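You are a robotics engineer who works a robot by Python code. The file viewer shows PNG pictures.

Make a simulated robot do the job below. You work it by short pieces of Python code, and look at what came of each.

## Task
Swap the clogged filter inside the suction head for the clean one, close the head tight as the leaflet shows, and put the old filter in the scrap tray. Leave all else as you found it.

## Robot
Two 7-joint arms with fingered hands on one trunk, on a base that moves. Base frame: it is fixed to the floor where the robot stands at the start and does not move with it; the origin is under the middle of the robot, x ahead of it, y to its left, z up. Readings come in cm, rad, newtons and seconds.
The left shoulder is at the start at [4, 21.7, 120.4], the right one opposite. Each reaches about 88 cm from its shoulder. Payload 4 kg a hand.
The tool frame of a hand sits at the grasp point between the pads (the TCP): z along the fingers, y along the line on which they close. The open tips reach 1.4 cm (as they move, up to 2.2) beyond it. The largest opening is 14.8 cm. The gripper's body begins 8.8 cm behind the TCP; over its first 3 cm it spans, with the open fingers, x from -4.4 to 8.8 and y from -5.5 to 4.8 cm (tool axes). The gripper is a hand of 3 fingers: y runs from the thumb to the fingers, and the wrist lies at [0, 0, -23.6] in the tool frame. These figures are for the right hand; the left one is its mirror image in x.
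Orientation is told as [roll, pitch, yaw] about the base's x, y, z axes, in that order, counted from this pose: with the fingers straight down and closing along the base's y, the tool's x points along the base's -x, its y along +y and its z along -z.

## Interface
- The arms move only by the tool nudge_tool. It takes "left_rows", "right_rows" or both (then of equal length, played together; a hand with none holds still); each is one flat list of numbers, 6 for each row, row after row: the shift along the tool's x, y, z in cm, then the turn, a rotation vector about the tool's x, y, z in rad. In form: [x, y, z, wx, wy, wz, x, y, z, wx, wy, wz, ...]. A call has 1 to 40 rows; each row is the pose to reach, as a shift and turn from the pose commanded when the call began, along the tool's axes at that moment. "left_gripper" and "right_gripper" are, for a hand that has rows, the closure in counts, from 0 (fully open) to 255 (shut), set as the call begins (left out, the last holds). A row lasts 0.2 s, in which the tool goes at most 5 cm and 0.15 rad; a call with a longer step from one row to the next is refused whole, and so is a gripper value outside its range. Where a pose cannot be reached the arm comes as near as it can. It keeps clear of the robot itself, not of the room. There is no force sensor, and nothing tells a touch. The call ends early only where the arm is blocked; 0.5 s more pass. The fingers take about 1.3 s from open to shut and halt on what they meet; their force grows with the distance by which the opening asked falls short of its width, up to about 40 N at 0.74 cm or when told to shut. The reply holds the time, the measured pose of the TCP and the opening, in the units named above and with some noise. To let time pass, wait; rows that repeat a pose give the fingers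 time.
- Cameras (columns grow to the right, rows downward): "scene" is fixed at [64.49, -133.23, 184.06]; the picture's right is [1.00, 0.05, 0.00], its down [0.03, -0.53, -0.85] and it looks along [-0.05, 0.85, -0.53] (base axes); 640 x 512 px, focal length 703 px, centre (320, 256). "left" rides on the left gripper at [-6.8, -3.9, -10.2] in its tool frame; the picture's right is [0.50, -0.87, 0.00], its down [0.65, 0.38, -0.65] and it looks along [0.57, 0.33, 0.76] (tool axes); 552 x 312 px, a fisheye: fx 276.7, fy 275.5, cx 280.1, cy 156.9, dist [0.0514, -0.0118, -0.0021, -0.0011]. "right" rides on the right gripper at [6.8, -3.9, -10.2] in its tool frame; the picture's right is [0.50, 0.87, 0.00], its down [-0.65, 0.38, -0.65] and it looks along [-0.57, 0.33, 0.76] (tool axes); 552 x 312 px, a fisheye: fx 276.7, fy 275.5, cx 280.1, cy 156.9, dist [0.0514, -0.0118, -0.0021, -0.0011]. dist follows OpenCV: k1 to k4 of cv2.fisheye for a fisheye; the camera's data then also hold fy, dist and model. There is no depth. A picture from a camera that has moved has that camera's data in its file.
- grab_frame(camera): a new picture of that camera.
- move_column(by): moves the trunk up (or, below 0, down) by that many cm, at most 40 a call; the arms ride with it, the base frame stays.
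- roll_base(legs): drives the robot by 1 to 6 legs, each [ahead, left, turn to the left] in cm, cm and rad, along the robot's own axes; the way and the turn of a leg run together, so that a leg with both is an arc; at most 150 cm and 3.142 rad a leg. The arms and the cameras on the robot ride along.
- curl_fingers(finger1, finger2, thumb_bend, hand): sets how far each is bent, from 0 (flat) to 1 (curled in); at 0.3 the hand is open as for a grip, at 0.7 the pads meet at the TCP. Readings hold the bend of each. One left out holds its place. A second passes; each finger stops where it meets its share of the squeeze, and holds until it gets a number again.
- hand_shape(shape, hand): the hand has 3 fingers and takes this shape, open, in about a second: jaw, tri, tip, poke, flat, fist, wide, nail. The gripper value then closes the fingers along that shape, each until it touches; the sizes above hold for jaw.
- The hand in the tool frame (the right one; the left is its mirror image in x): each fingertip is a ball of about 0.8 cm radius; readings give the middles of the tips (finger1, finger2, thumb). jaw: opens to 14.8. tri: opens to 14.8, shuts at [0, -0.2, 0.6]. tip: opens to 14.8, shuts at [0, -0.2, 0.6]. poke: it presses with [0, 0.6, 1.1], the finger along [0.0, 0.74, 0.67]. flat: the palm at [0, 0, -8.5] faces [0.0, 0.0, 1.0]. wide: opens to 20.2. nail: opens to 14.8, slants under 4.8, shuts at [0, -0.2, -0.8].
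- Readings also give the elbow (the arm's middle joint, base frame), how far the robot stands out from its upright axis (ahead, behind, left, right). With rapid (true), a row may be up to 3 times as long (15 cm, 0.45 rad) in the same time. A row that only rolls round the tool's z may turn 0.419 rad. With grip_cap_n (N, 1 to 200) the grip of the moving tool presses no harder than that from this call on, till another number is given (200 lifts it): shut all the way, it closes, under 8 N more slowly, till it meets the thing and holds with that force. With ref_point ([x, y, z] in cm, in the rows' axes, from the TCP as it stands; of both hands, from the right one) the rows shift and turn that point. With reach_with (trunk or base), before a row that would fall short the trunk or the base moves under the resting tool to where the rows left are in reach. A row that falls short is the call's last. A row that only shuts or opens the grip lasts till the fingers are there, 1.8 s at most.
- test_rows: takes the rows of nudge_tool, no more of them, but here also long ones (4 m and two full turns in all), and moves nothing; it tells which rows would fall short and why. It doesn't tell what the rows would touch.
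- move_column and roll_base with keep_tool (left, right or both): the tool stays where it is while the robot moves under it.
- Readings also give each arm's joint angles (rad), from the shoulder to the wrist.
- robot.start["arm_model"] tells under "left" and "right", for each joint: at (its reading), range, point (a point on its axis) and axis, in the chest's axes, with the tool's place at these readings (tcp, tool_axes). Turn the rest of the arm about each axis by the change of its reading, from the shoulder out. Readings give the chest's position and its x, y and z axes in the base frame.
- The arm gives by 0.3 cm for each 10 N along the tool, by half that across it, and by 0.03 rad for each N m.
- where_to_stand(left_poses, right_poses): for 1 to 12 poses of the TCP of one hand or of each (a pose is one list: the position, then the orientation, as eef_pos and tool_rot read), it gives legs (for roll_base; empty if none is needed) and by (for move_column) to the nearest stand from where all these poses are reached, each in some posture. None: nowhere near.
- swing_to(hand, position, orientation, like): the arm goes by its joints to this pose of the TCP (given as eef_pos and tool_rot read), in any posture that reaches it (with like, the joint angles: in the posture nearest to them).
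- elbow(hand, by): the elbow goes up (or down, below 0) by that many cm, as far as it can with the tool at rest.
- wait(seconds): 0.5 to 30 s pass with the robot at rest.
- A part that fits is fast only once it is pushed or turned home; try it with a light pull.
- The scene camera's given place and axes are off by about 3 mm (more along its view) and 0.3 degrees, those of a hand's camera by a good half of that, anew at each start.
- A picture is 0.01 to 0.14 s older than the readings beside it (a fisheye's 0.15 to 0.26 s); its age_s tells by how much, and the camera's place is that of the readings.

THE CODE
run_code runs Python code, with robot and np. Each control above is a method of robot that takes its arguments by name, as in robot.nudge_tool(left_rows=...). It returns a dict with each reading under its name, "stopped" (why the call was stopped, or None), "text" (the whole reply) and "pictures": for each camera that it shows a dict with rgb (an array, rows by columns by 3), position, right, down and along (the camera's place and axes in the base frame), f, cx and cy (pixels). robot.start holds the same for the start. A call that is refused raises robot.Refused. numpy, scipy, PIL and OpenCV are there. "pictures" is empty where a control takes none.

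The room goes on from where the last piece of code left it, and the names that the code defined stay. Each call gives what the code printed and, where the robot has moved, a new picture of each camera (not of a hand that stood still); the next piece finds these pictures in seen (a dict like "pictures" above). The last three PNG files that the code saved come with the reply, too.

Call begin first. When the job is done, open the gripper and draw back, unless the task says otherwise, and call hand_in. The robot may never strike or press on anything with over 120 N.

Request:
begin()

```text
The code runs in /workdir/runs/start0.
time_s: 0.0
left_eef_pos: [55.56, 10.82, 107.1]
left_tool_rot: [-0.001, 0.0, -0.001]
left_finger_gap: 14.77
left_shape: jaw
left_bend: [0.3, 0.3, 0.3]
left_fingertips: [[-7.16, 4.13, 0.71], [7.1, 4.07, 0.58], [0.0, -8.24, 0.62]]
left_joint angles: [1.824, 0.393, -1.658, 1.412, -1.993, 1.976, -1.204]
left_elbow: [37.63, 32.76, 128.7]
right_eef_pos: [41.8, -31.4, 110.81]
right_tool_rot: [0.003, 0.002, 0.001]
right_finger_gap: 14.78
right_shape: jaw
right_bend: [0.3, 0.3, 0.3]
right_fingertips: [[7.08, 4.14, 0.5], [-7.07, 4.17, 0.61], [0.03, -8.14, 0.57]]
right_joint angles: [1.784, 1.04, -1.367, 1.981, -2.217, 2.396, 1.656]
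right_elbow: [24.43, -51.56, 125.34]
trunk travel left (down, up): [-37.5, 13.1]
robot x, y, heading: [-0.02, 0.42, 0.001]
stands out: [65.0, 27.6, 39.7, 58.9]
chest position: [0.58, -0.08, 120.47]
chest axes: [[1.0, 0.0, -0.0046], [0.0, 1.0, 0.0011], [0.0046, -0.0011, 1.0]]
at 0 s; pictures: scene, right, left
```

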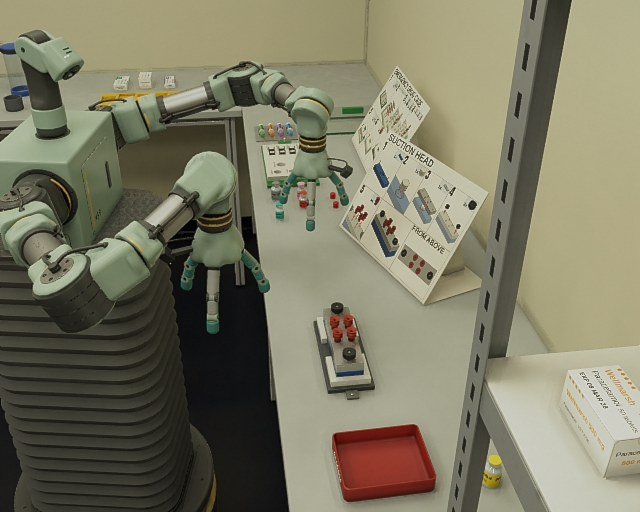

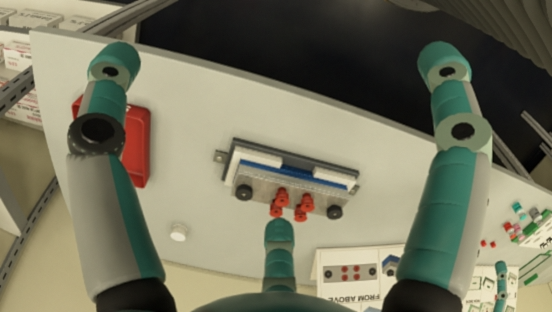

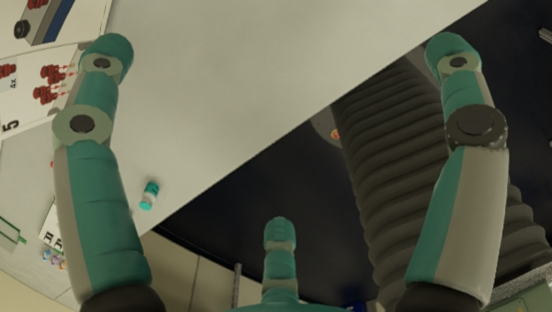

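```python
from PIL import Image
import cv2, json
print(robot.start.keys())
p=robot.start['pictures']
for k in p:
    print(k,{a:(b if a!='rgb' else b.shape) for a,b in p[k].items()})
print(robot.start['arm_model'])
def crop(img,x0,y0,x1,y1,s,name):
    im=Image.fromarray(img[y0:y1,x0:x1]).resize(((x1-x0)*s,(y1-y0)*s),Image.BICUBIC); im.save(name)
crop(p['scene']['rgb'],330,120,500,310,6,'a.png')
crop(p['scene']['rgb'],290,280,420,420,7,'b.png')
crop(p['right']['rgb'],150,110,400,312,4,'c.png')
```

```text
dict_keys(['stopped', 'text', 'time_s', 'left_eef_pos', 'left_tool_rot', 'left_finger_gap', 'left_shape', 'left_bend', 'left_fingertips', 'left_joint angles', 'left_elbow', 'right_eef_pos', 'right_tool_rot', 'right_finger_gap', 'right_shape', 'right_bend', 'right_fingertips', 'right_joint angles', 'right_elbow', 'trunk travel left (down, up)', 'robot x, y, heading', 'stands out', 'chest position', 'chest axes', 'pictures', 'arm_model'])
scene {'position': array([  64.49, -133.23,  184.06]), 'right': array([0.9985, 0.0541, 0.    ]), 'down': array([ 0.0285, -0.5268, -0.8495]), 'along': array([-0.0459,  0.8483, -0.5275]), 'f': 703.4, 'cx': 320.0, 'cy': 256.0, 'age_s': 0.129, 'rgb': (512, 640, 3)}
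right {'position': array([ 34.92, -35.28, 121.13]), 'right': array([-0.499 ,  0.8666,  0.0033]), 'down': array([0.6565, 0.3754, 0.6543]), 'along': array([ 0.5658,  0.3286, -0.7562]), 'f': 276.7, 'cx': 280.1, 'cy': 156.9, 'fy': 275.5, 'dist': array([ 0.0514, -0.0118, -0.0021, -0.0011]), 'model': 'fisheye', 'age_s': 0.228, 'rgb': (312, 552, 3)}
left {'position': array([ 62.29,   6.92, 117.24]), 'right': array([-4.992e-01, -8.665e-01,  7.000e-04]), 'down': array([-0.6547,  0.3776,  0.6548]), 'along': array([-0.5676,  0.3264, -0.7558]), 'f': 276.7, 'cx': 280.1, 'cy': 156.9, 'fy': 275.5, 'dist': array([ 0.0514, -0.0118, -0.0021, -0.0011]), 'model': 'fisheye', 'age_s': 0.201, 'rgb': (312, 552, 3)}
{'left': {'at': [1.82422, 0.392, -1.65789, 1.41232, -1.99369, 1.97606, -1.20375], 'range': [[-1.15192, 2.96706], [-0.40143, 2.56563], [-2.56563, 2.56563], [0.03491, 2.51327], [-2.86234, 2.86234], [-2.86234, 2.86234], [-3.00197, 3.00197]], 'point': [[3.44, 14.77, 0.08], [3.44, 21.78, 0.08], [13.24, 25.97, 2.65], [37.25, 32.98, 8.71], [44.4, 27.0, 9.86], [54.34, 10.97, 10.82], [54.38, 10.96, 5.32]], 'axis': [[0.0, -1.0, 0.0011], [-0.2551, 0.001, 0.9669], [-0.8936, -0.3822, -0.2354], [0.2221, 0.0793, -0.9718], [-0.5262, 0.8488, -0.051], [0.306, 0.8091, 0.5016], [-0.0084, 0.0014, 1.0]], 'slides': [False, False, False, False, False, False, False], 'tcp': [54.54, 10.94, -12.74], 'tool_axes': [[-1.0, -0.0006, -0.0084], [-0.0006, 1.0, -0.0014], [0.0084, -0.0014, -1.0]]}, 'right': {'at': [1.78442, 1.03952, -1.36694, 1.9813, -2.21674, 2.39599, 1.65667], 'range': [[-1.15192, 2.96706], [-0.40143, 2.56563], [-2.56563, 2.56563], [0.03491, 2.51327], [-2.86234, 2.86234], [-2.86234, 2.86234], [-3.00197, 3.00197]], 'point': [[3.44, -14.51, 0.11], [3.44, -21.53, 0.12], [8.86, -30.97, 1.33], [23.85, -51.52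, 5.3], [30.76, -46.2, 8.77], [40.55, -31.1, 14.51], [40.6, -31.1, 9.01]], 'axis': [[0.0, -1.0, 0.0011], [0.2165, -0.001, -0.9763], [0.4946, -0.8621, 0.1106], [-0.3824, -0.1016, 0.9184], [0.5183, 0.7993, 0.3042], [-0.0704, 0.8623, -0.5015], [0.008, -0.0008, -1.0]], 'slides': [False, False, False, False, False, False, False], 'tcp': [40.74, -31.12, -9.05], 'tool_axes': [[-1.0, -0.0001, -0.008], [-0.0001, 1.0, -0.0009], [0.008, -0.0008, -1.0]]}}
at 0 s; pictures: a.png, b.png, c.png
```

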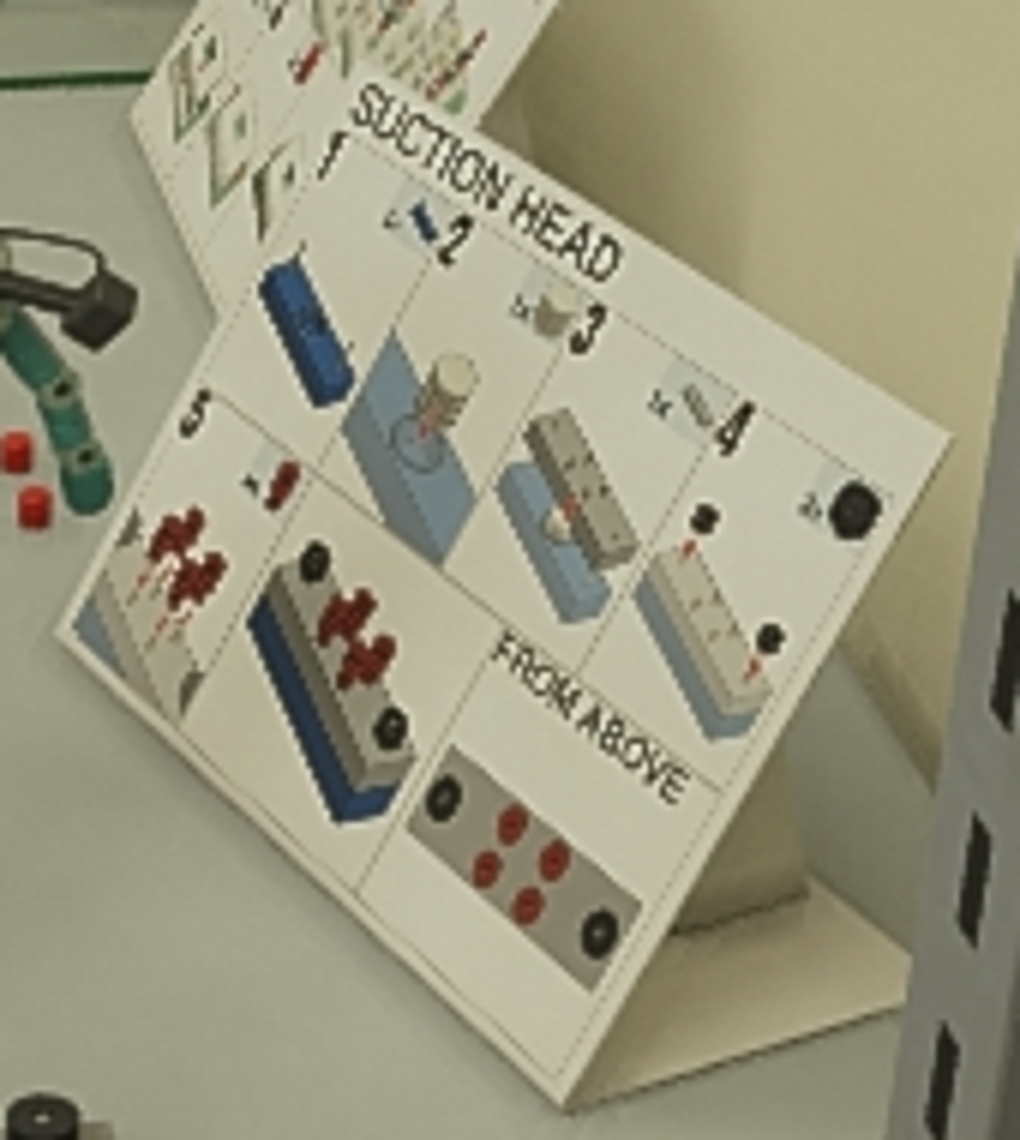

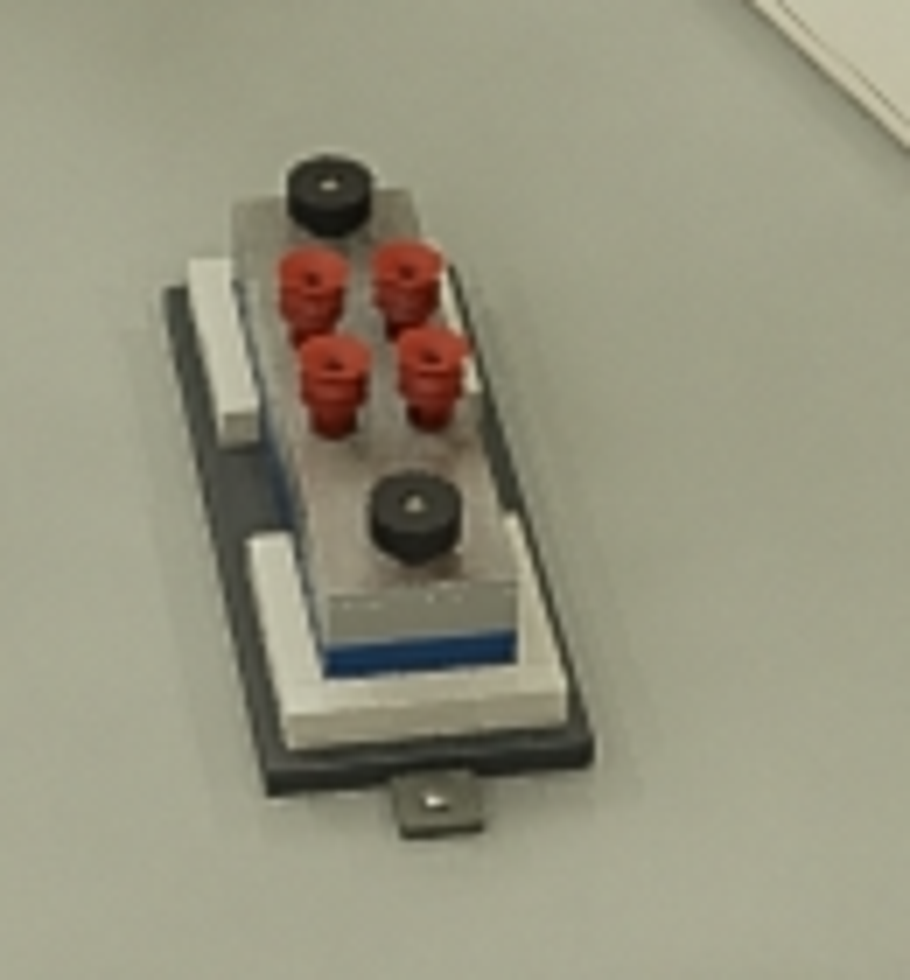

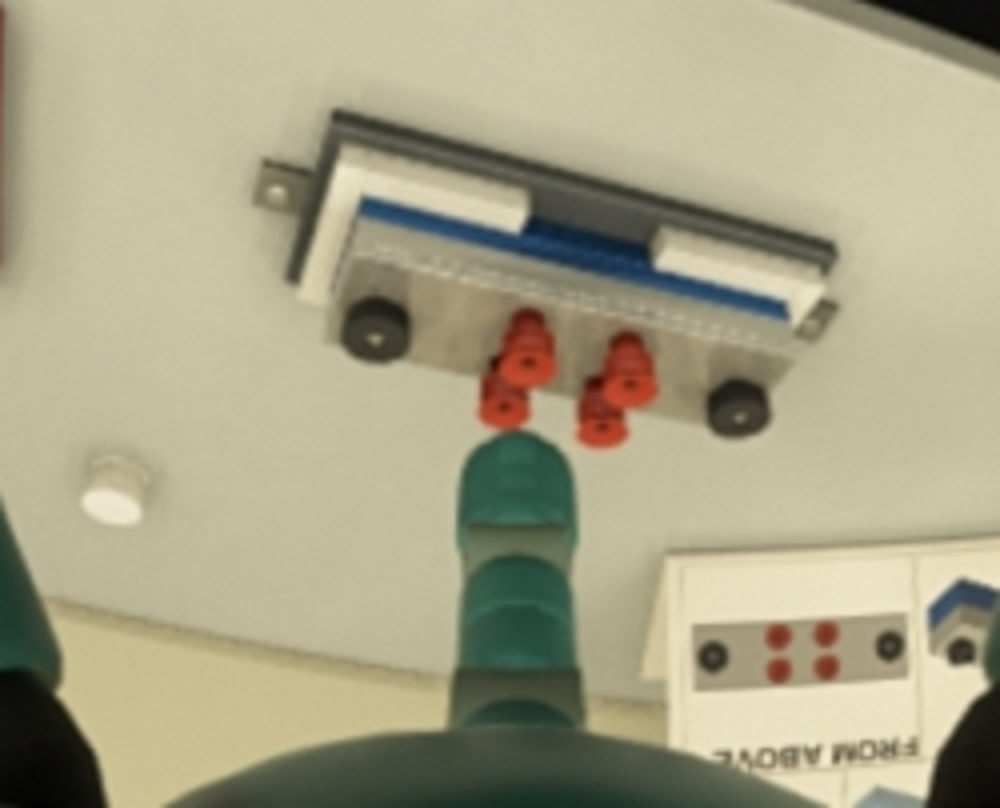

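```python
from scipy.spatial.transform import Rotation as Rot
np.set_printoptions(precision=3,suppress=True,linewidth=160)
R0=np.diag([-1.,1,-1])
def rpy2R(r): return Rot.from_euler('xyz',r).as_matrix()@R0
def R2rpy(R): return Rot.from_matrix(R@R0.T).as_euler('xyz')
def ray(c,u,v):
    if c.get('model')=='fisheye':
        xd=(u-c['cx'])/c['f']; yd=(v-c['cy'])/c['fy']; rd=np.hypot(xd,yd); th=rd; k=c['dist']
        for _ in range(20):
            f=th*(1+k[0]*th**2+k[1]*th**4+k[2]*th**6+k[3]*th**8)-rd
            df=1+3*k[0]*th**2+5*k[1]*th**4+7*k[2]*th**6+9*k[3]*th**8
            th-=f/df
        s=np.sin(th)/max(rd,1e-9); d=np.array([xd*s,yd*s,np.cos(th)])
    else:
        d=np.array([(u-c['cx'])/c['f'],(v-c['cy'])/c['f'],1.])
    w=d[0]*np.array(c['right'])+d[1]*np.array(c['down'])+d[2]*np.array(c['along'])
    return np.array(c['position'],float),w/np.linalg.norm(w)
def proj(c,P):
    P=np.asarray(P,float); q=P-np.array(c['position'])
    x=q@np.array(c['right']); y=q@np.array(c['down']); z=q@np.array(c['along'])
    if c.get('model')=='fisheye':
        r=np.hypot(x,y); th=np.arctan2(r,z); k=c['dist']
        td=th*(1+k[0]*th**2+k[1]*th**4+k[2]*th**6+k[3]*th**8); s=td/np.maximum(r,1e-9)
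        return np.stack([c['cx']+c['f']*x*s,c['cy']+c['fy']*y*s],-1)
    return np.stack([c['cx']+c['f']*x/z,c['cy']+c['f']*y/z],-1)
def tri(obs):
    A=np.zeros((3,3));b=np.zeros(3);rs=[]
    for c,u,v in obs:
        o,d=ray(c,u,v); M=np.eye(3)-np.outer(d,d); A+=M;b+=M@o;rs.append((o,M))
    P=np.linalg.solve(A,b); return P,[round(float(np.linalg.norm(M@(P-o))),2) for o,M in rs]
def onz(c,u,v,z):
    o,d=ray(c,u,v); return o+d*(z-o[2])/d[2]
S0=p['scene'];Rr=p['right']
def b(u,v): return (S0,290+(u+.5)/7-.5,280+(v+.5)/7-.5)
def c_(u,v): return (Rr,150+(u+.5)/4-.5,110+(v+.5)/4-.5)
for n,a1,a2 in [('nutR',(415,503),(376,340)),('nutL',(329,185),(739,417)),('screw',(433,800),(277,192)),('cupRnear',(333,362),(529,362)),('cupRfar',(432,355),(504,405)),('cupLnear',(312,278),(631,385)),('cupLfar',(408,268),(602,427)),('basecorner',(266,768),(334,126)),('covercorner',(329,590),(358,250))]:
    print(n,tri([b(*a1),c_(*a2)]))
```

```text
nutR (array([ 64.293, -24.464,  94.193]), [0.11, 0.11])
nutL (array([61.335, -9.771, 94.411]), [0.23, 0.23])
screw (array([ 65.097, -29.285,  87.571]), [0.02, 0.02])
cupRnear (array([ 61.756, -19.361,  95.053]), [0.2, 0.2])
cupRfar (array([ 64.628, -18.782,  94.933]), [0.24, 0.24])
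cupLnear (array([ 61.008, -15.364,  95.078]), [0.19, 0.19])
cupLfar (array([ 63.849, -14.79 ,  95.058]), [0.25, 0.25])
basecorner (array([ 60.376, -28.728,  88.074]), [0.06, 0.06])
covercorner (array([ 61.921, -26.44 ,  92.546]), [0.13, 0.13])
at 0 s; pictures: none, as the robot has not moved
```

```python
import time
ZB=87.2
for n,u,v in [('leaf BR',424,304),('leaf BL',340,225),('tray',333,450),('tray',417,440),('tray',434,488),('tray',345,500),('yellow',492,484),('edge',287,500),('edge',265,270),('post',470,512)]:
    print(n,onz(S0,u,v,ZB))
print('filter',onz(Rr,150+114/4,110+470/4,ZB),onz(Rr,150+112/4,110+506/4,ZB+2))
print(proj(S0,onz(Rr,150+114/4,110+470/4,ZB)))
print('leaf TR',tri([(S0,424,304),(Rr,150+668/4,110+555/4)]))
last=robot.start
cmd={h:(np.array(last[h+'_eef_pos'],float),rpy2R(last[h+'_tool_rot'])) for h in('left','right')}
def meas(h,r=None):
    r=r or last
    return np.array(r[h+'_eef_pos'],float),rpy2R(r[h+'_tool_rot'])
def rows_for(h,poses):
    p0,Rc=cmd[h]; rows=[]
    for P,R in poses:
        rows+=list(Rc.T@(np.asarray(P)-p0))+list(Rot.from_matrix(Rc.T@R).as_rotvec())
    return [float(x) for x in rows]
def interp(p0,Ra,p1,Rb,step=3.,rstep=0.12):
    rv=Rot.from_matrix(Ra.T@Rb).as_rotvec()
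    n=max(1,int(np.ceil(max(np.linalg.norm(np.asarray(p1)-p0)/step,np.linalg.norm(rv)/rstep))))
    return [(p0+(np.asarray(p1)-p0)*i/n,Ra@Rot.from_rotvec(rv*i/n).as_matrix()) for i in range(1,n+1)]
def play(h,poses,grip=None,verbose=True,**kw):
    global last
    for i in range(0,len(poses),40):
        ch=poses[i:i+40]
        a={h+'_rows':rows_for(h,ch)}
        if grip is not None and i==0: a[h+'_gripper']=int(grip)
        a.update(kw)
        r=robot.nudge_tool(**a); last=r
        cmd[h]=(np.array(ch[-1][0],float),ch[-1][1])
        if r['stopped']:
            print('STOPPED',r['stopped']); print(r['text']); cmd[h]=meas(h); break
    if verbose: st(h)
    return r
def st(h):
    P,R=meas(h); e=P-cmd[h][0]; er=Rot.from_matrix(R@cmd[h][1].T).as_rotvec()
    print(h,'t',last['time_s'],'pos',P,'rpy',last[h+'_tool_rot'],'err',e,er,'gap',last[h+'_finger_gap'],'q',last[h+'_joint angles'])
def move(h,P=None,R=None,grip=None,step=3.,rstep=0.12,hold=0,**kw):
    p0,Ra=cmd[h]
    P=p0 if P is None else np.asarray(P,float); R=Ra if R is None else R
    ps=interp(p0,Ra,P,R,step,rstep); ps+=[ps[-1]]*hold
    return play(h,ps,grip,**kw)
def test(h,P,R):
    r=robot.test_rows(**{h+'_rows':rows_for(h,[(P,R)])}); print(r['text'])
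def Rz(y): return rpy2R([0,0,y])
```

```text
leaf BR [81.642  2.489 87.2  ]
leaf BL [60.781 39.328 87.2  ]
tray [ 62.    -43.718  87.2  ]
tray [ 77.313 -40.473  87.2  ]
tray [ 79.52  -51.285  87.2  ]
tray [ 64.428 -54.595  87.2  ]
yellow [ 89.523 -49.892  87.2  ]
edge [ 54.729 -55.12   87.2  ]
edge [42.534 15.08  87.2  ]
post [ 85.028 -55.884  87.2  ]
filter [ 89.871 -29.832  87.2  ] [ 90.35  -29.357  89.2  ]
[478.099 401.828]
leaf TR (array([81.577,  2.1  , 87.216]), [0.22, 0.22])
at 0 s; pictures: none, as the robot has not moved
```

```python
move('left',[56,12,113],Rz(0))
Rl=Rot.from_rotvec(np.array([0.5,-0.865,0])*0.25).as_matrix()@Rz(-2.09)
test('left',[60,14,110],Rl)
move('left',[60,14,110],Rl)
g=robot.grab_frame(camera='left'); print(g.keys())
im=g['pictures']['left']['rgb']
Image.fromarray(im[::-1,::-1]).resize((1656,936),Image.BICUBIC).save('a.png')
```

```text
left t 1.8 pos [ 55.81  11.91 112.87] rpy [0.001, 0.001, -0.001] err [-0.19 -0.09 -0.13] [ 0.001  0.001 -0.001] gap 14.77 q [1.944, 0.386, -1.686, 1.332, -1.944, 2.068, -1.326]
left hand would fall short: row 1 (row 1: joint 7 at its end (1 is at the shoulder); short by 0.5 cm and 0.192 rad; another posture of the arm reaches the last pose; with reach_with the robot looks for a place from which the rows are in reach)
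left fingertips at the last pose, as now bent (base frame): [[60.1, 5.9, 108.5], [66.8, 18.1, 111.5], [52.9, 18.2, 108.5]]
left t 6.2 pos [ 59.71  13.99 110.4 ] rpy [0.147, 0.194, -1.887] err [-0.29 -0.01  0.4 ] [-0.027 -0.009  0.185] gap 14.77 q [2.238, 0.239, -2.334, 1.419, -1.45, 1.398, -2.998]
dict_keys(['stopped', 'text', 'taken', 'pictures'])
at 6 s; pictures: scene, left, a.png
```

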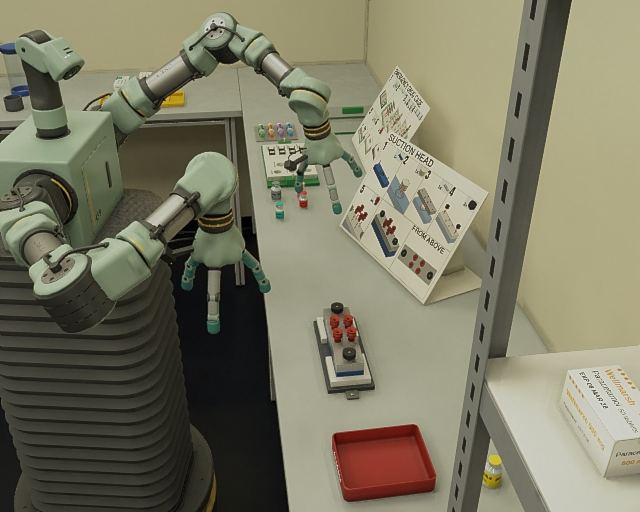

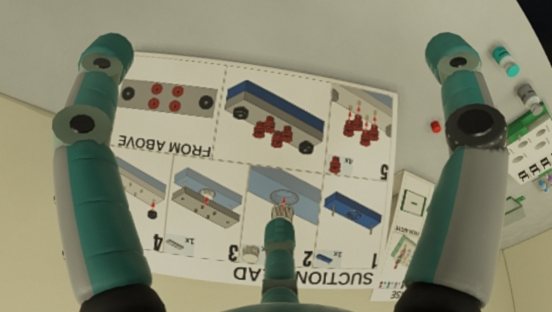

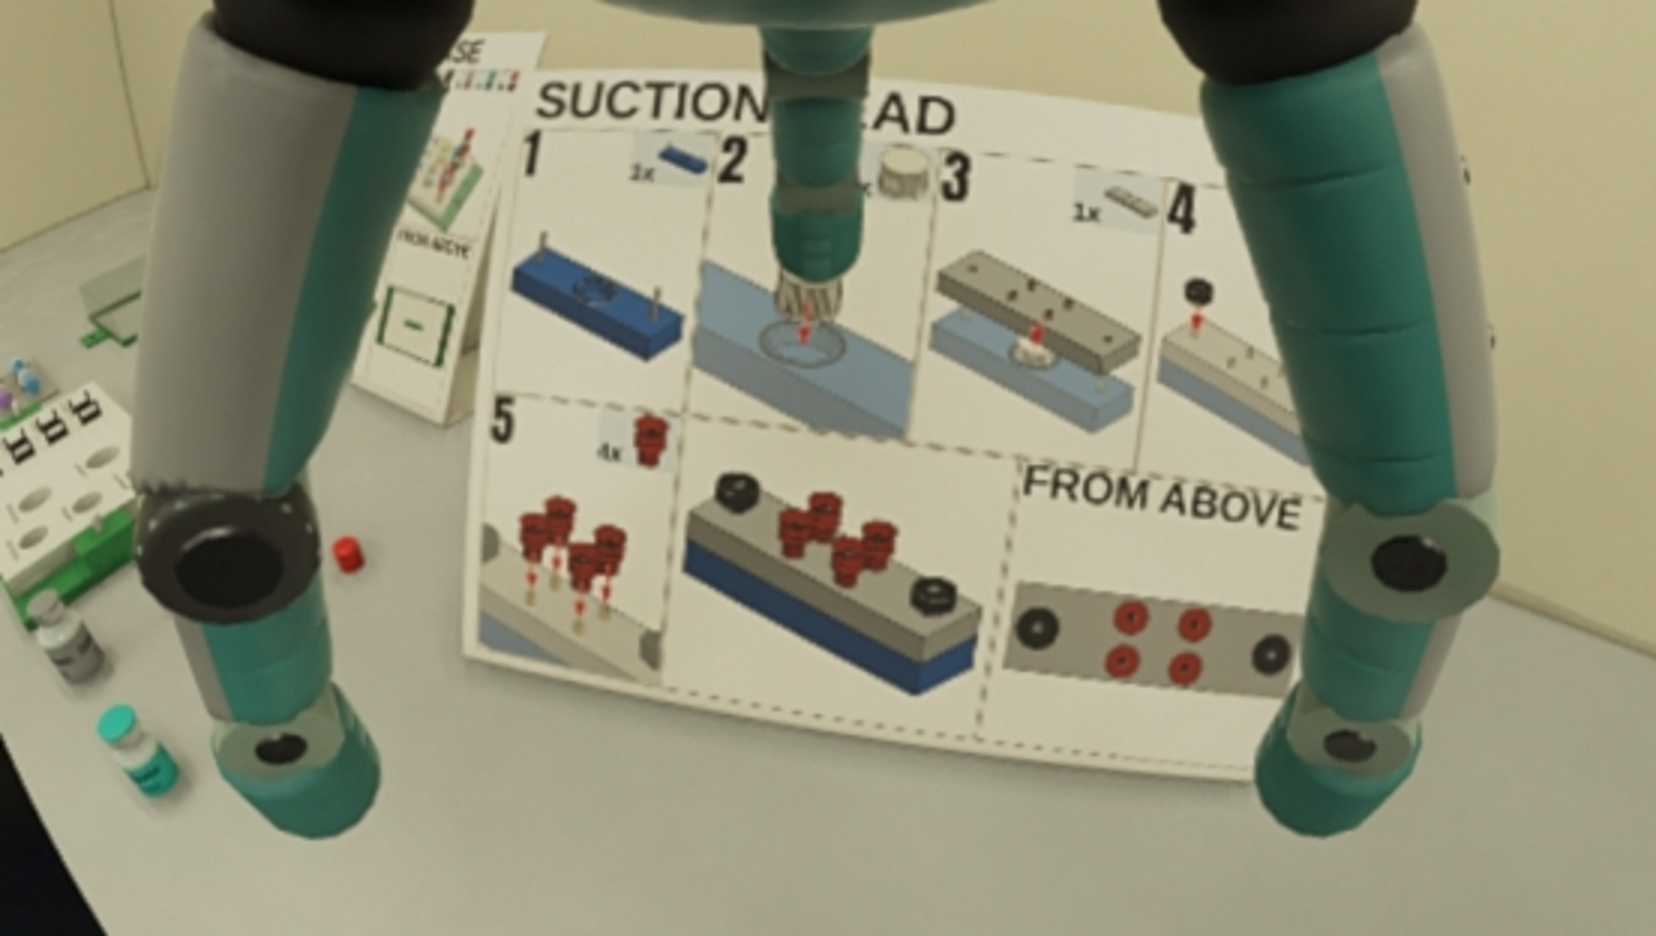

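```python
cmd['left']=meas('left')
Rl=Rot.from_rotvec(np.array([0.5,-0.865,0])*0.6).as_matrix()@Rz(-1.87)
test('left',[67,14,114],Rl)
move('left',[67,14,114],Rl)
def grab(cam):
    return robot.grab_frame(camera=cam)['pictures'][cam]
g=grab('left')
Image.fromarray(g['rgb'][::-1,::-1]).resize((1656,936),Image.BICUBIC).save('a.png')
```

```text
every row is in reach
left fingertips at the last pose, as now bent (base frame): [[69.3, 6.5, 112.2], [71.9, 19.2, 118.1], [60.1, 17.1, 110.4]]
left t 7.2 pos [ 66.58  13.84 113.97] rpy [0.436, 0.43, -1.771] err [-0.42 -0.16 -0.03] [ 0.003 -0.002  0.003] gap 14.77 q [2.222, 0.159, -2.318, 1.36, -1.791, 1.36, -2.775]
at 7 s; pictures: scene, left, a.png
```

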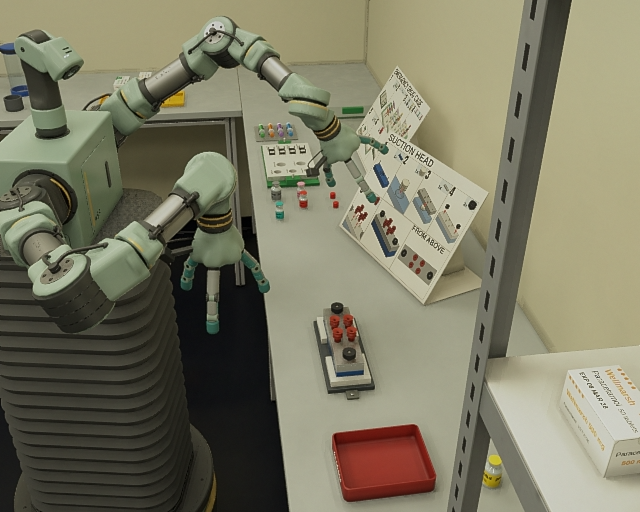

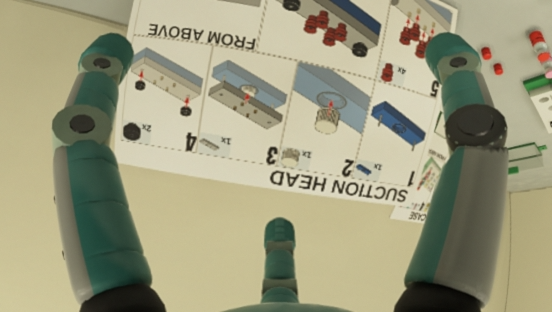

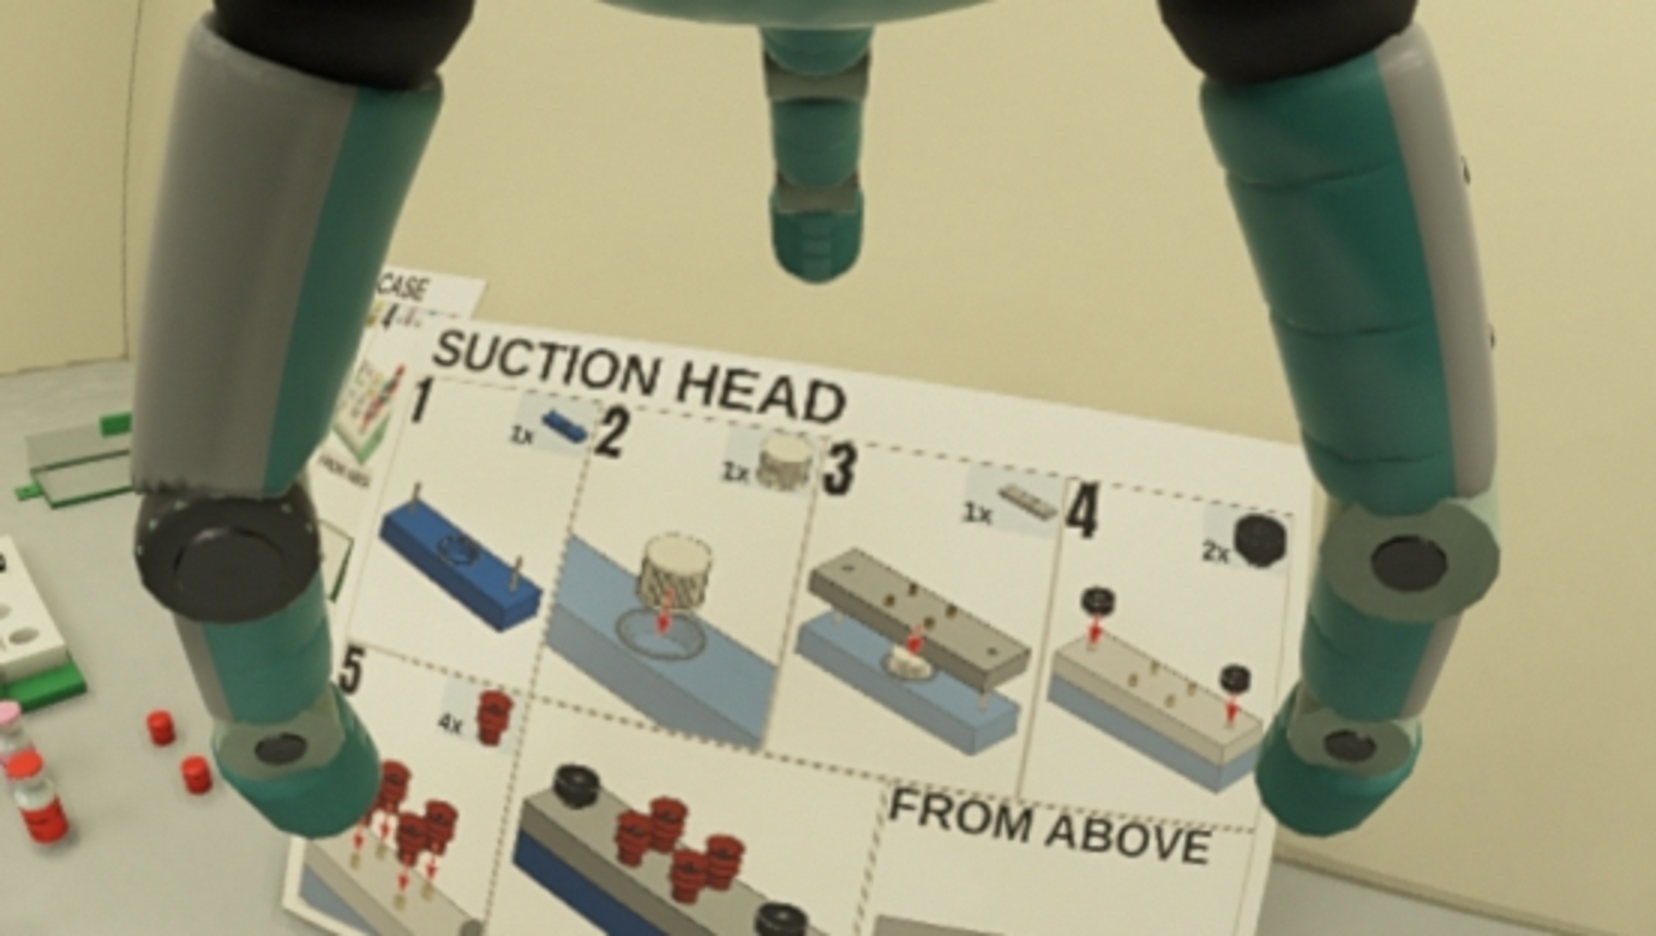

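```python
move('left',[52,16,112],Rz(-0.3))
views=[]
move('right',[62,-20,108],Rz(0))
def snap(cam='right',name=None,s=3,wait=True):
    if wait: robot.wait(seconds=0.5)
    g=grab(cam)
    if name: Image.fromarray(g['rgb']).resize((552*s,312*s),Image.BICUBIC).save(name)
    return g
views.append(snap('right','a.png'))
print({k:v for k,v in views[-1].items() if k!='rgb'})
move('right',[63,-20,106],Rz(1.57))
views.append(snap('right','b.png'))
move('right',[63,-17,106],Rz(3.14))
views.append(snap('right','c.png'))
```

```text
left t 10.6 pos [ 51.79  16.06 111.99] rpy [0.001, -0.006, -0.294] err [-0.21  0.06 -0.01] [-0.001 -0.006  0.006] gap 14.77 q [2.199, 0.483, -2.093, 1.587, -1.525, 1.663, -1.459]
right t 12.8 pos [ 61.93 -19.95 107.71] rpy [0.0, 0.006, 0.0] err [-0.07  0.05 -0.29] [-0.     0.006  0.   ] gap 14.78 q [1.728, 0.433, -1.491, 1.077, -2.292, 2.203, 1.447]
{'position': array([ 55.32, -24.03, 118.01]), 'right': array([-0.5  ,  0.866,  0.003]), 'down': array([0.657, 0.377, 0.653]), 'along': array([ 0.564,  0.329, -0.757]), 'f': 276.7, 'cx': 280.1, 'cy': 156.9, 'fy': 275.5, 'dist': array([ 0.051, -0.012, -0.002, -0.001]), 'model': 'fisheye', 'age_s': 0.228}
right t 17.3 pos [ 62.79 -19.89 106.06] rpy [-0.003, 0.005, 1.567] err [-0.21  0.11  0.06] [-0.005 -0.003 -0.003] gap 14.78 q [1.784, 0.41, -1.691, 1.04, -2.059, 2.009, -0.037]
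right t 21.1 pos [ 63.   -16.81 106.13] rpy [0.002, 0.002, 3.14] err [0.   0.19 0.13] [-0.002 -0.002 -0.   ] gap 14.78 q [1.829, 0.346, -1.798, 1.021, -1.92, 1.923, -1.541]
at 22 s; pictures: scene, right, left, a.png, b.png, c.png
```

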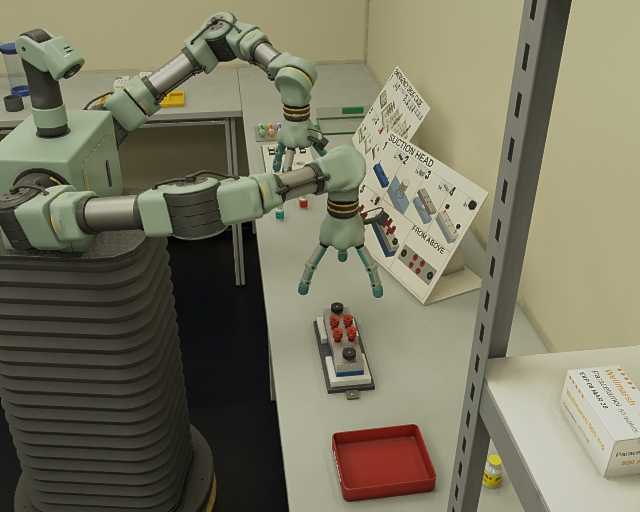

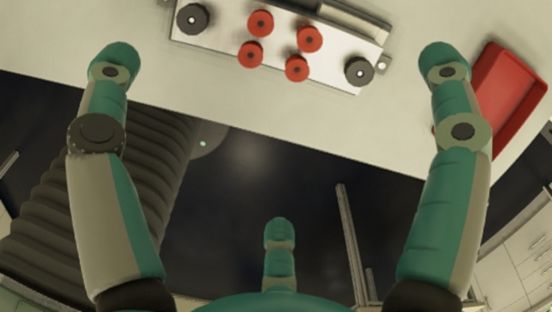

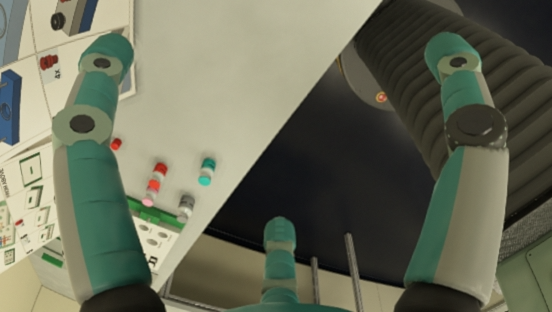

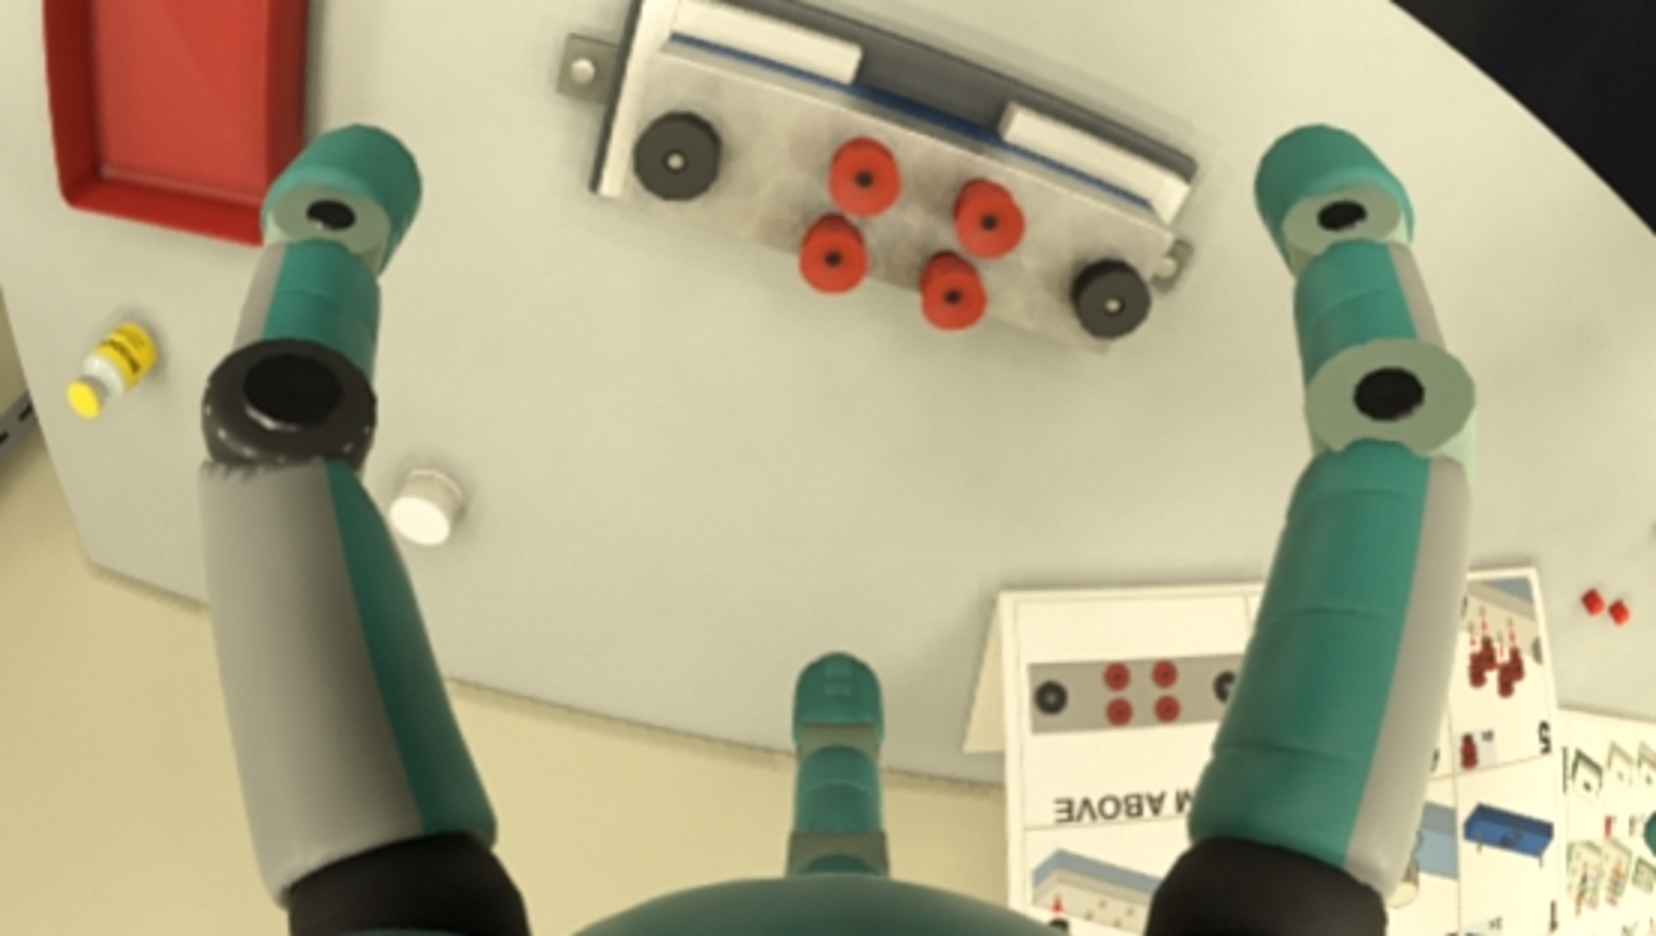

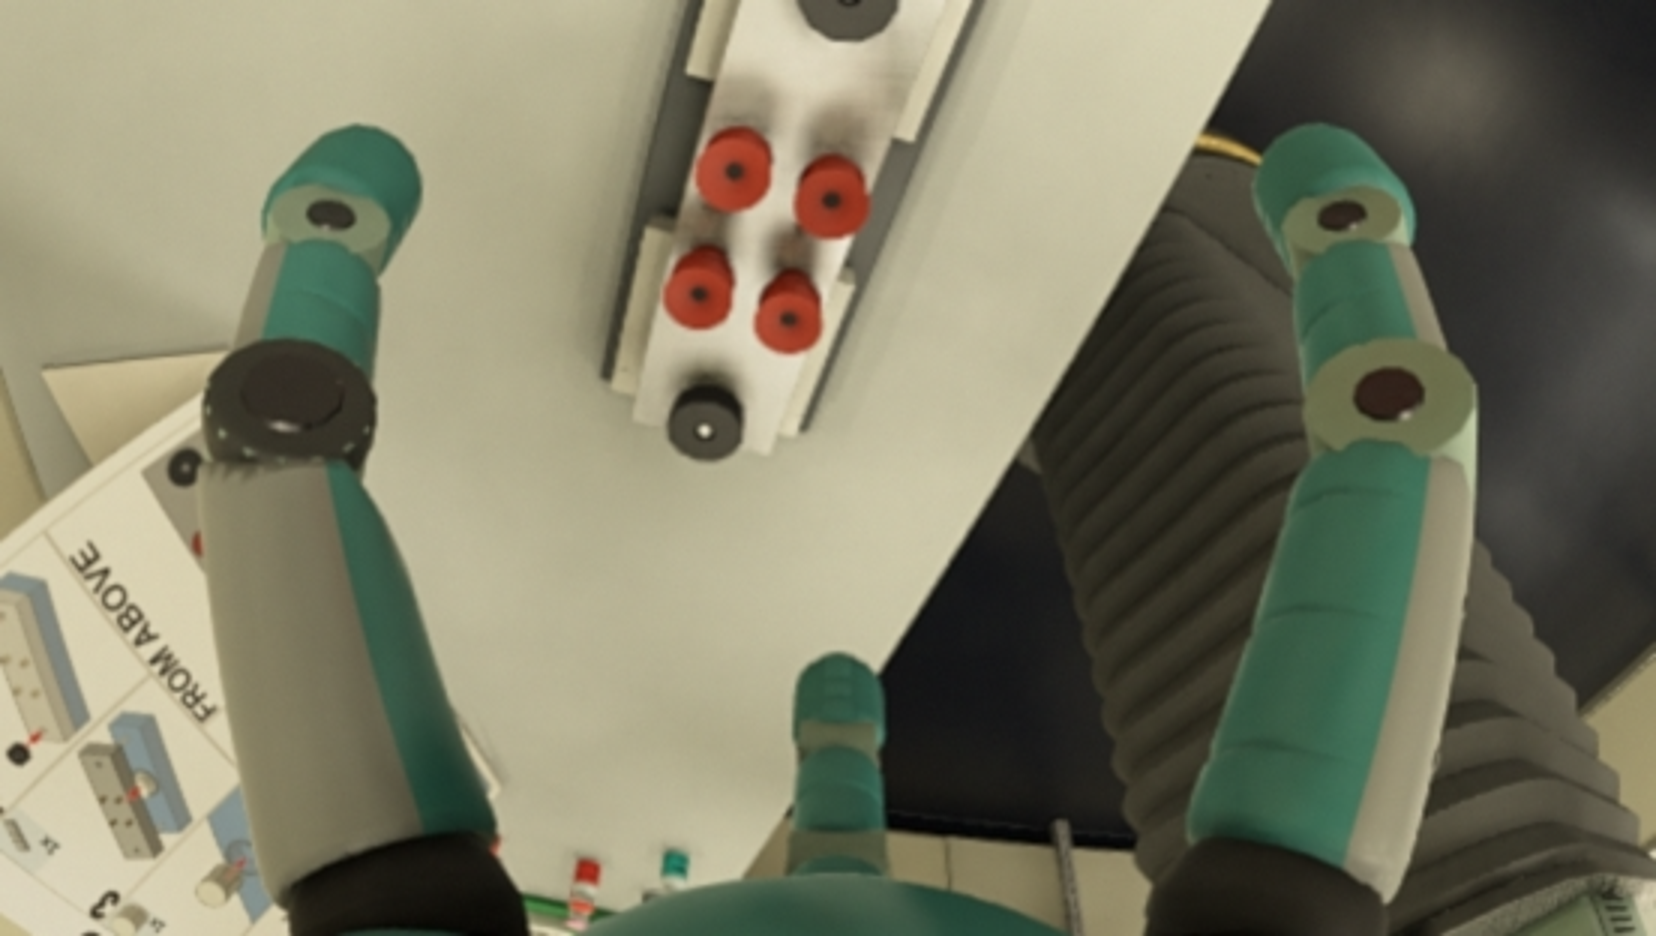

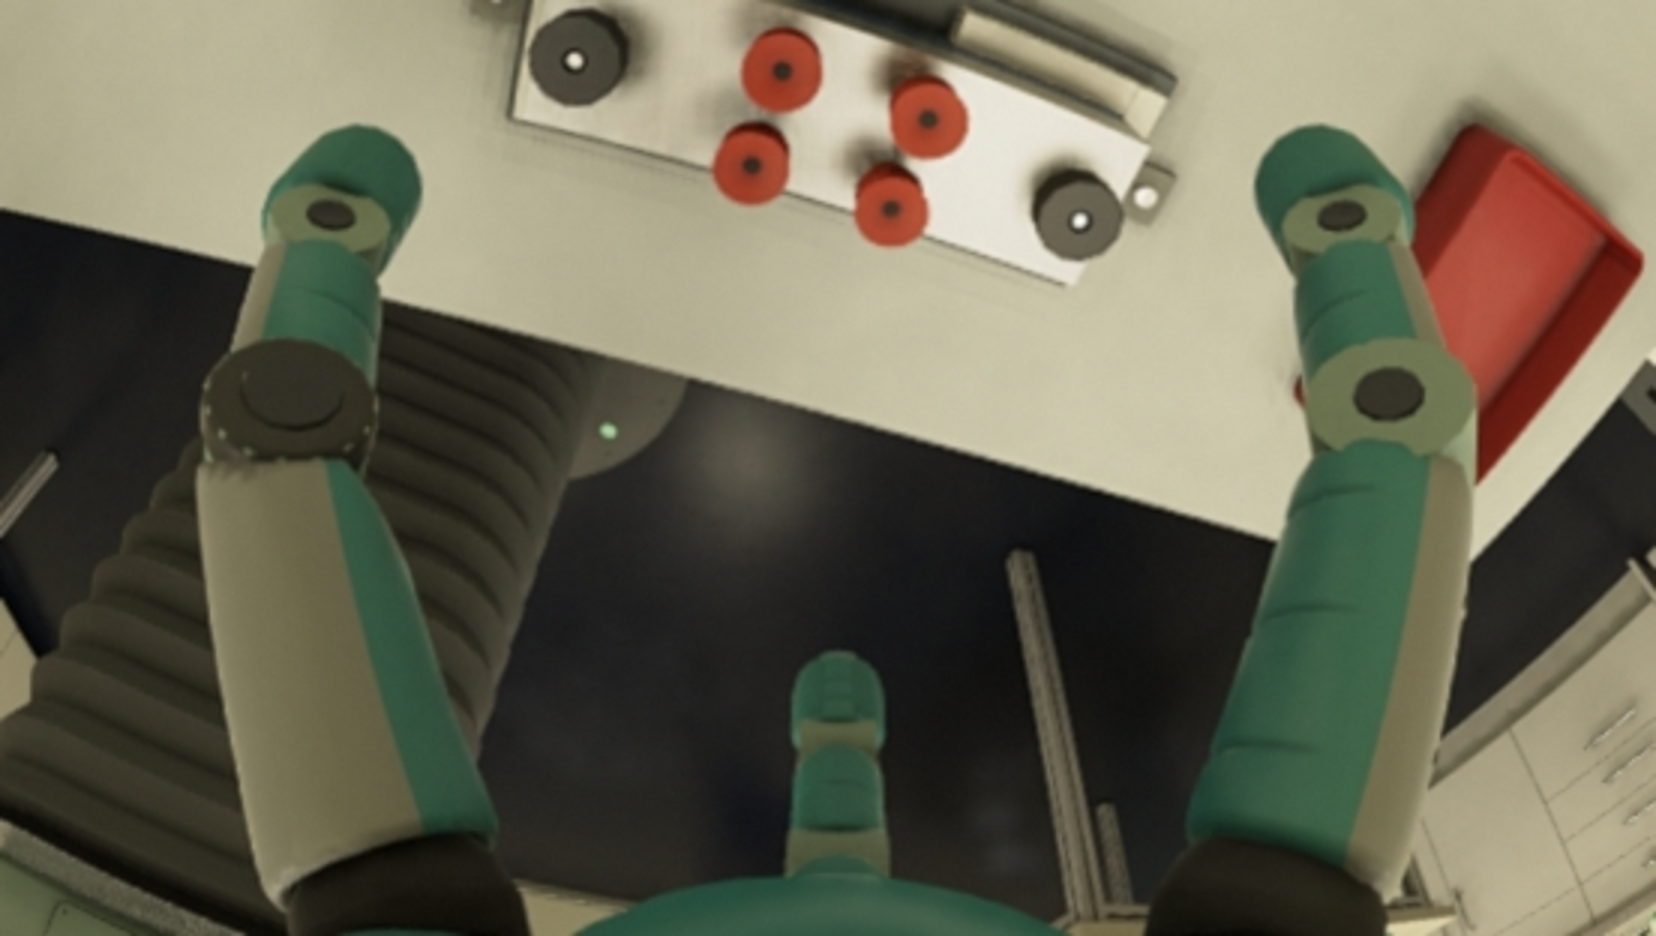

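```python
def rd(h,n=4):
    global last
    A=[];F=[]
    for i in range(n):
        last=robot.wait(seconds=0.5); A.append(list(last[h+'_eef_pos'])+list(last[h+'_tool_rot'])); F.append(last[h+'_fingertips'])
    return np.array(A),np.array(F)
A,F=rd('right',8); print(A); print(F.mean(0),F.std(0))
for i in range(4):
    g=grab('right'); print(g['position'],g['along'])
def z3(c,u,v,s=3): return (c,(u+.5)/s-.5,(v+.5)/s-.5)
pts={'studR':[(676,160),None,(1079,219)],'studL':[(1113,305),(704,429),(575,60)],
'cRn':[(864,179),(831,200),(891,209)],'cRf':[(833,258),(734,172),(928,119)],'cLn':[(988,222),(789,319),(751,166)],'cLf':[(953,296),(699,294),(782,70)],'screw':[(582,70),None,(1144,197)]}
for k,v in pts.items():
    print(k,tri([z3(views[i],*v[i]) for i in range(3) if v[i]]))
print(last['text'])
```

```text
[[ 62.98  -16.84  106.1     0.003   0.      3.136]
 [ 62.98  -16.84  106.1     0.003   0.      3.136]
 [ 62.98  -16.83  106.11    0.003   0.      3.136]
 [ 62.98  -16.83  106.1     0.003   0.      3.136]
 [ 62.98  -16.83  106.1     0.003   0.      3.136]
 [ 62.98  -16.83  106.1     0.003   0.      3.136]
 [ 62.98  -16.83  106.11    0.003   0.      3.136]
 [ 62.98  -16.83  106.11    0.003   0.      3.136]]
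[[ 7.08  4.14  0.5 ]
 [-7.07  4.17  0.61]
 [ 0.03 -8.14  0.57]] [[0. 0. 0.]
 [0. 0. 0.]
 [0. 0. 0.]]
[ 69.71 -12.95 116.38] [-0.566 -0.325 -0.758]
[ 69.71 -12.95 116.38] [-0.566 -0.325 -0.758]
[ 69.71 -12.95 116.38] [-0.566 -0.325 -0.758]
[ 69.71 -12.95 116.38] [-0.566 -0.325 -0.758]
studR (array([ 64.995, -24.006,  93.659]), [0.13, 0.13])
studL (array([62.21 , -9.137, 93.797]), [0.11, 0.07, 0.13])
cRn (array([ 62.589, -18.81 ,  94.426]), [0.14, 0.07, 0.12])
cRf (array([ 65.339, -18.281,  94.427]), [0.15, 0.08, 0.11])
cLn (array([ 61.826, -14.817,  94.443]), [0.16, 0.06, 0.13])
cLf (array([ 64.588, -14.275,  94.398]), [0.13, 0.06, 0.1])
screw (array([ 65.827, -28.699,  87.306]), [0.16, 0.16])
time_s: 25.7
left_eef_pos: [51.88, 16.18, 111.91]
left_tool_rot: [0.001, -0.005, -0.294]
left_finger_gap: 14.77
left_shape: jaw
left_bend: [0.3, 0.3, 0.3]
left_fingertips: [[-7.16, 4.13, 0.71], [7.1, 4.07, 0.58], [0.0, -8.24, 0.62]]
left_joint angles: [2.203, 0.485, -2.093, 1.593, -1.527, 1.663, -1.456]
left_elbow: [31.85, 36.16, 139.25]
right_eef_pos: [62.98, -16.83, 106.11]
right_tool_rot: [0.003, 0.0, 3.136]
right_finger_gap: 14.78
right_shape: jaw
right_bend: [0.3, 0.3, 0.3]
right_fingertips: [[7.08, 4.14, 0.5], [-7.07, 4.17, 0.61], [0.03, -8.14, 0.57]]
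right_joint angles: [1.829, 0.346, -1.798, 1.021, -1.92, 1.923, -1.539]
right_elbow: [38.2, -31.51, 129.11]
trunk travel left (down, up): [-37.5, 13.1]
robot x, y, heading: [-0.02, 0.42, 0.001]
stands out: [72.4, 27.6, 44.3, 38.8]
chest position: [0.58, 0.08, 120.48]
chest axes: [[1.0, 0.0, -0.0053], [0.0, 1.0, -0.0001], [0.0053, 0.0001, 1.0]]
at 26 s; pictures: scene
```

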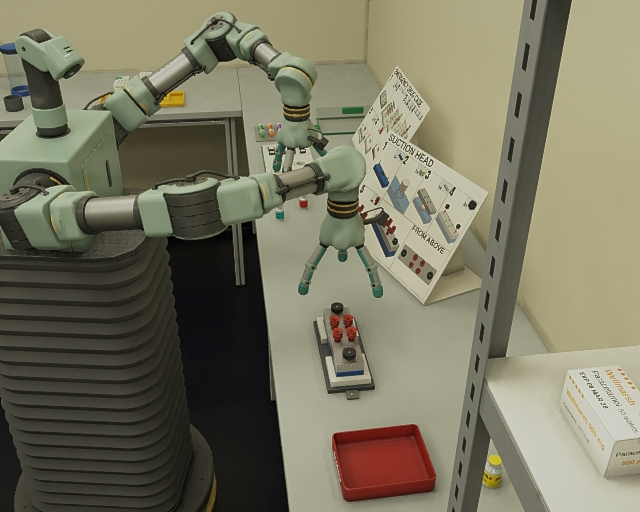

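```python
fl=tri([z3(views[0],421,521),(Rr,150+112/4,110+506/4)]); print(fl)
print(onz(views[0],(421.5)/3-.5,521.5/3-.5,89.0))
r=robot.where_to_stand(right_poses=[[65,-24,93.5,0,0,0],[62.2,-9.1,93.5,0,0,0],[90.5,-29.3,89,0,0,0],[70,-47,92,0,0,0]])
print(r['text'])
r=robot.where_to_stand(right_poses=[[65,-24,93.5,0,0,0],[62.2,-9.1,93.5,0,0,0],[90.5,-29.3,89,0,-0.4,0],[70,-47,92,0,0,0]])
print(r['text'])
# bench edge and post
for u,v in [(0,210),(400,300),(800,408),(1250,538)]: print(onz(*z3(views[2],u,v),86.9))
for u,v in [(1400,5),(1650,230)]: print(onz(*z3(views[0],u,v),86.9))
print('back edge',[onz(*z3(views[0],u,v),86.9) for u,v in [(95,565),(460,682),(950,775),(10,330)]])
```

```text
(array([ 92.132, -29.116,  88.106]), [0.08, 0.08])
[ 90.941 -28.91   89.   ]
legs: [[30.0, -7.5, 0.0], [0.0, 0.0, 0.262]]
by: -20.0
legs: [[22.5, 0.0, 0.0], [0.0, 0.0, 0.262]]
by: 0.0
[41.829 20.312 86.9  ]
[46.806 -4.181 86.9  ]
[ 50.045 -22.175  86.9  ]
[ 54.613 -47.366  86.9  ]
[46.299 -3.61  86.9  ]
[42.189 18.343 86.9  ]
back edge [array([114.526, -54.557,  86.9  ]), array([108.857, -23.97 ,  86.9  ]), array([101.244,  12.342,  86.9  ]), array([ 93.444, -58.983,  86.9  ])]
at 26 s; pictures: scene
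```

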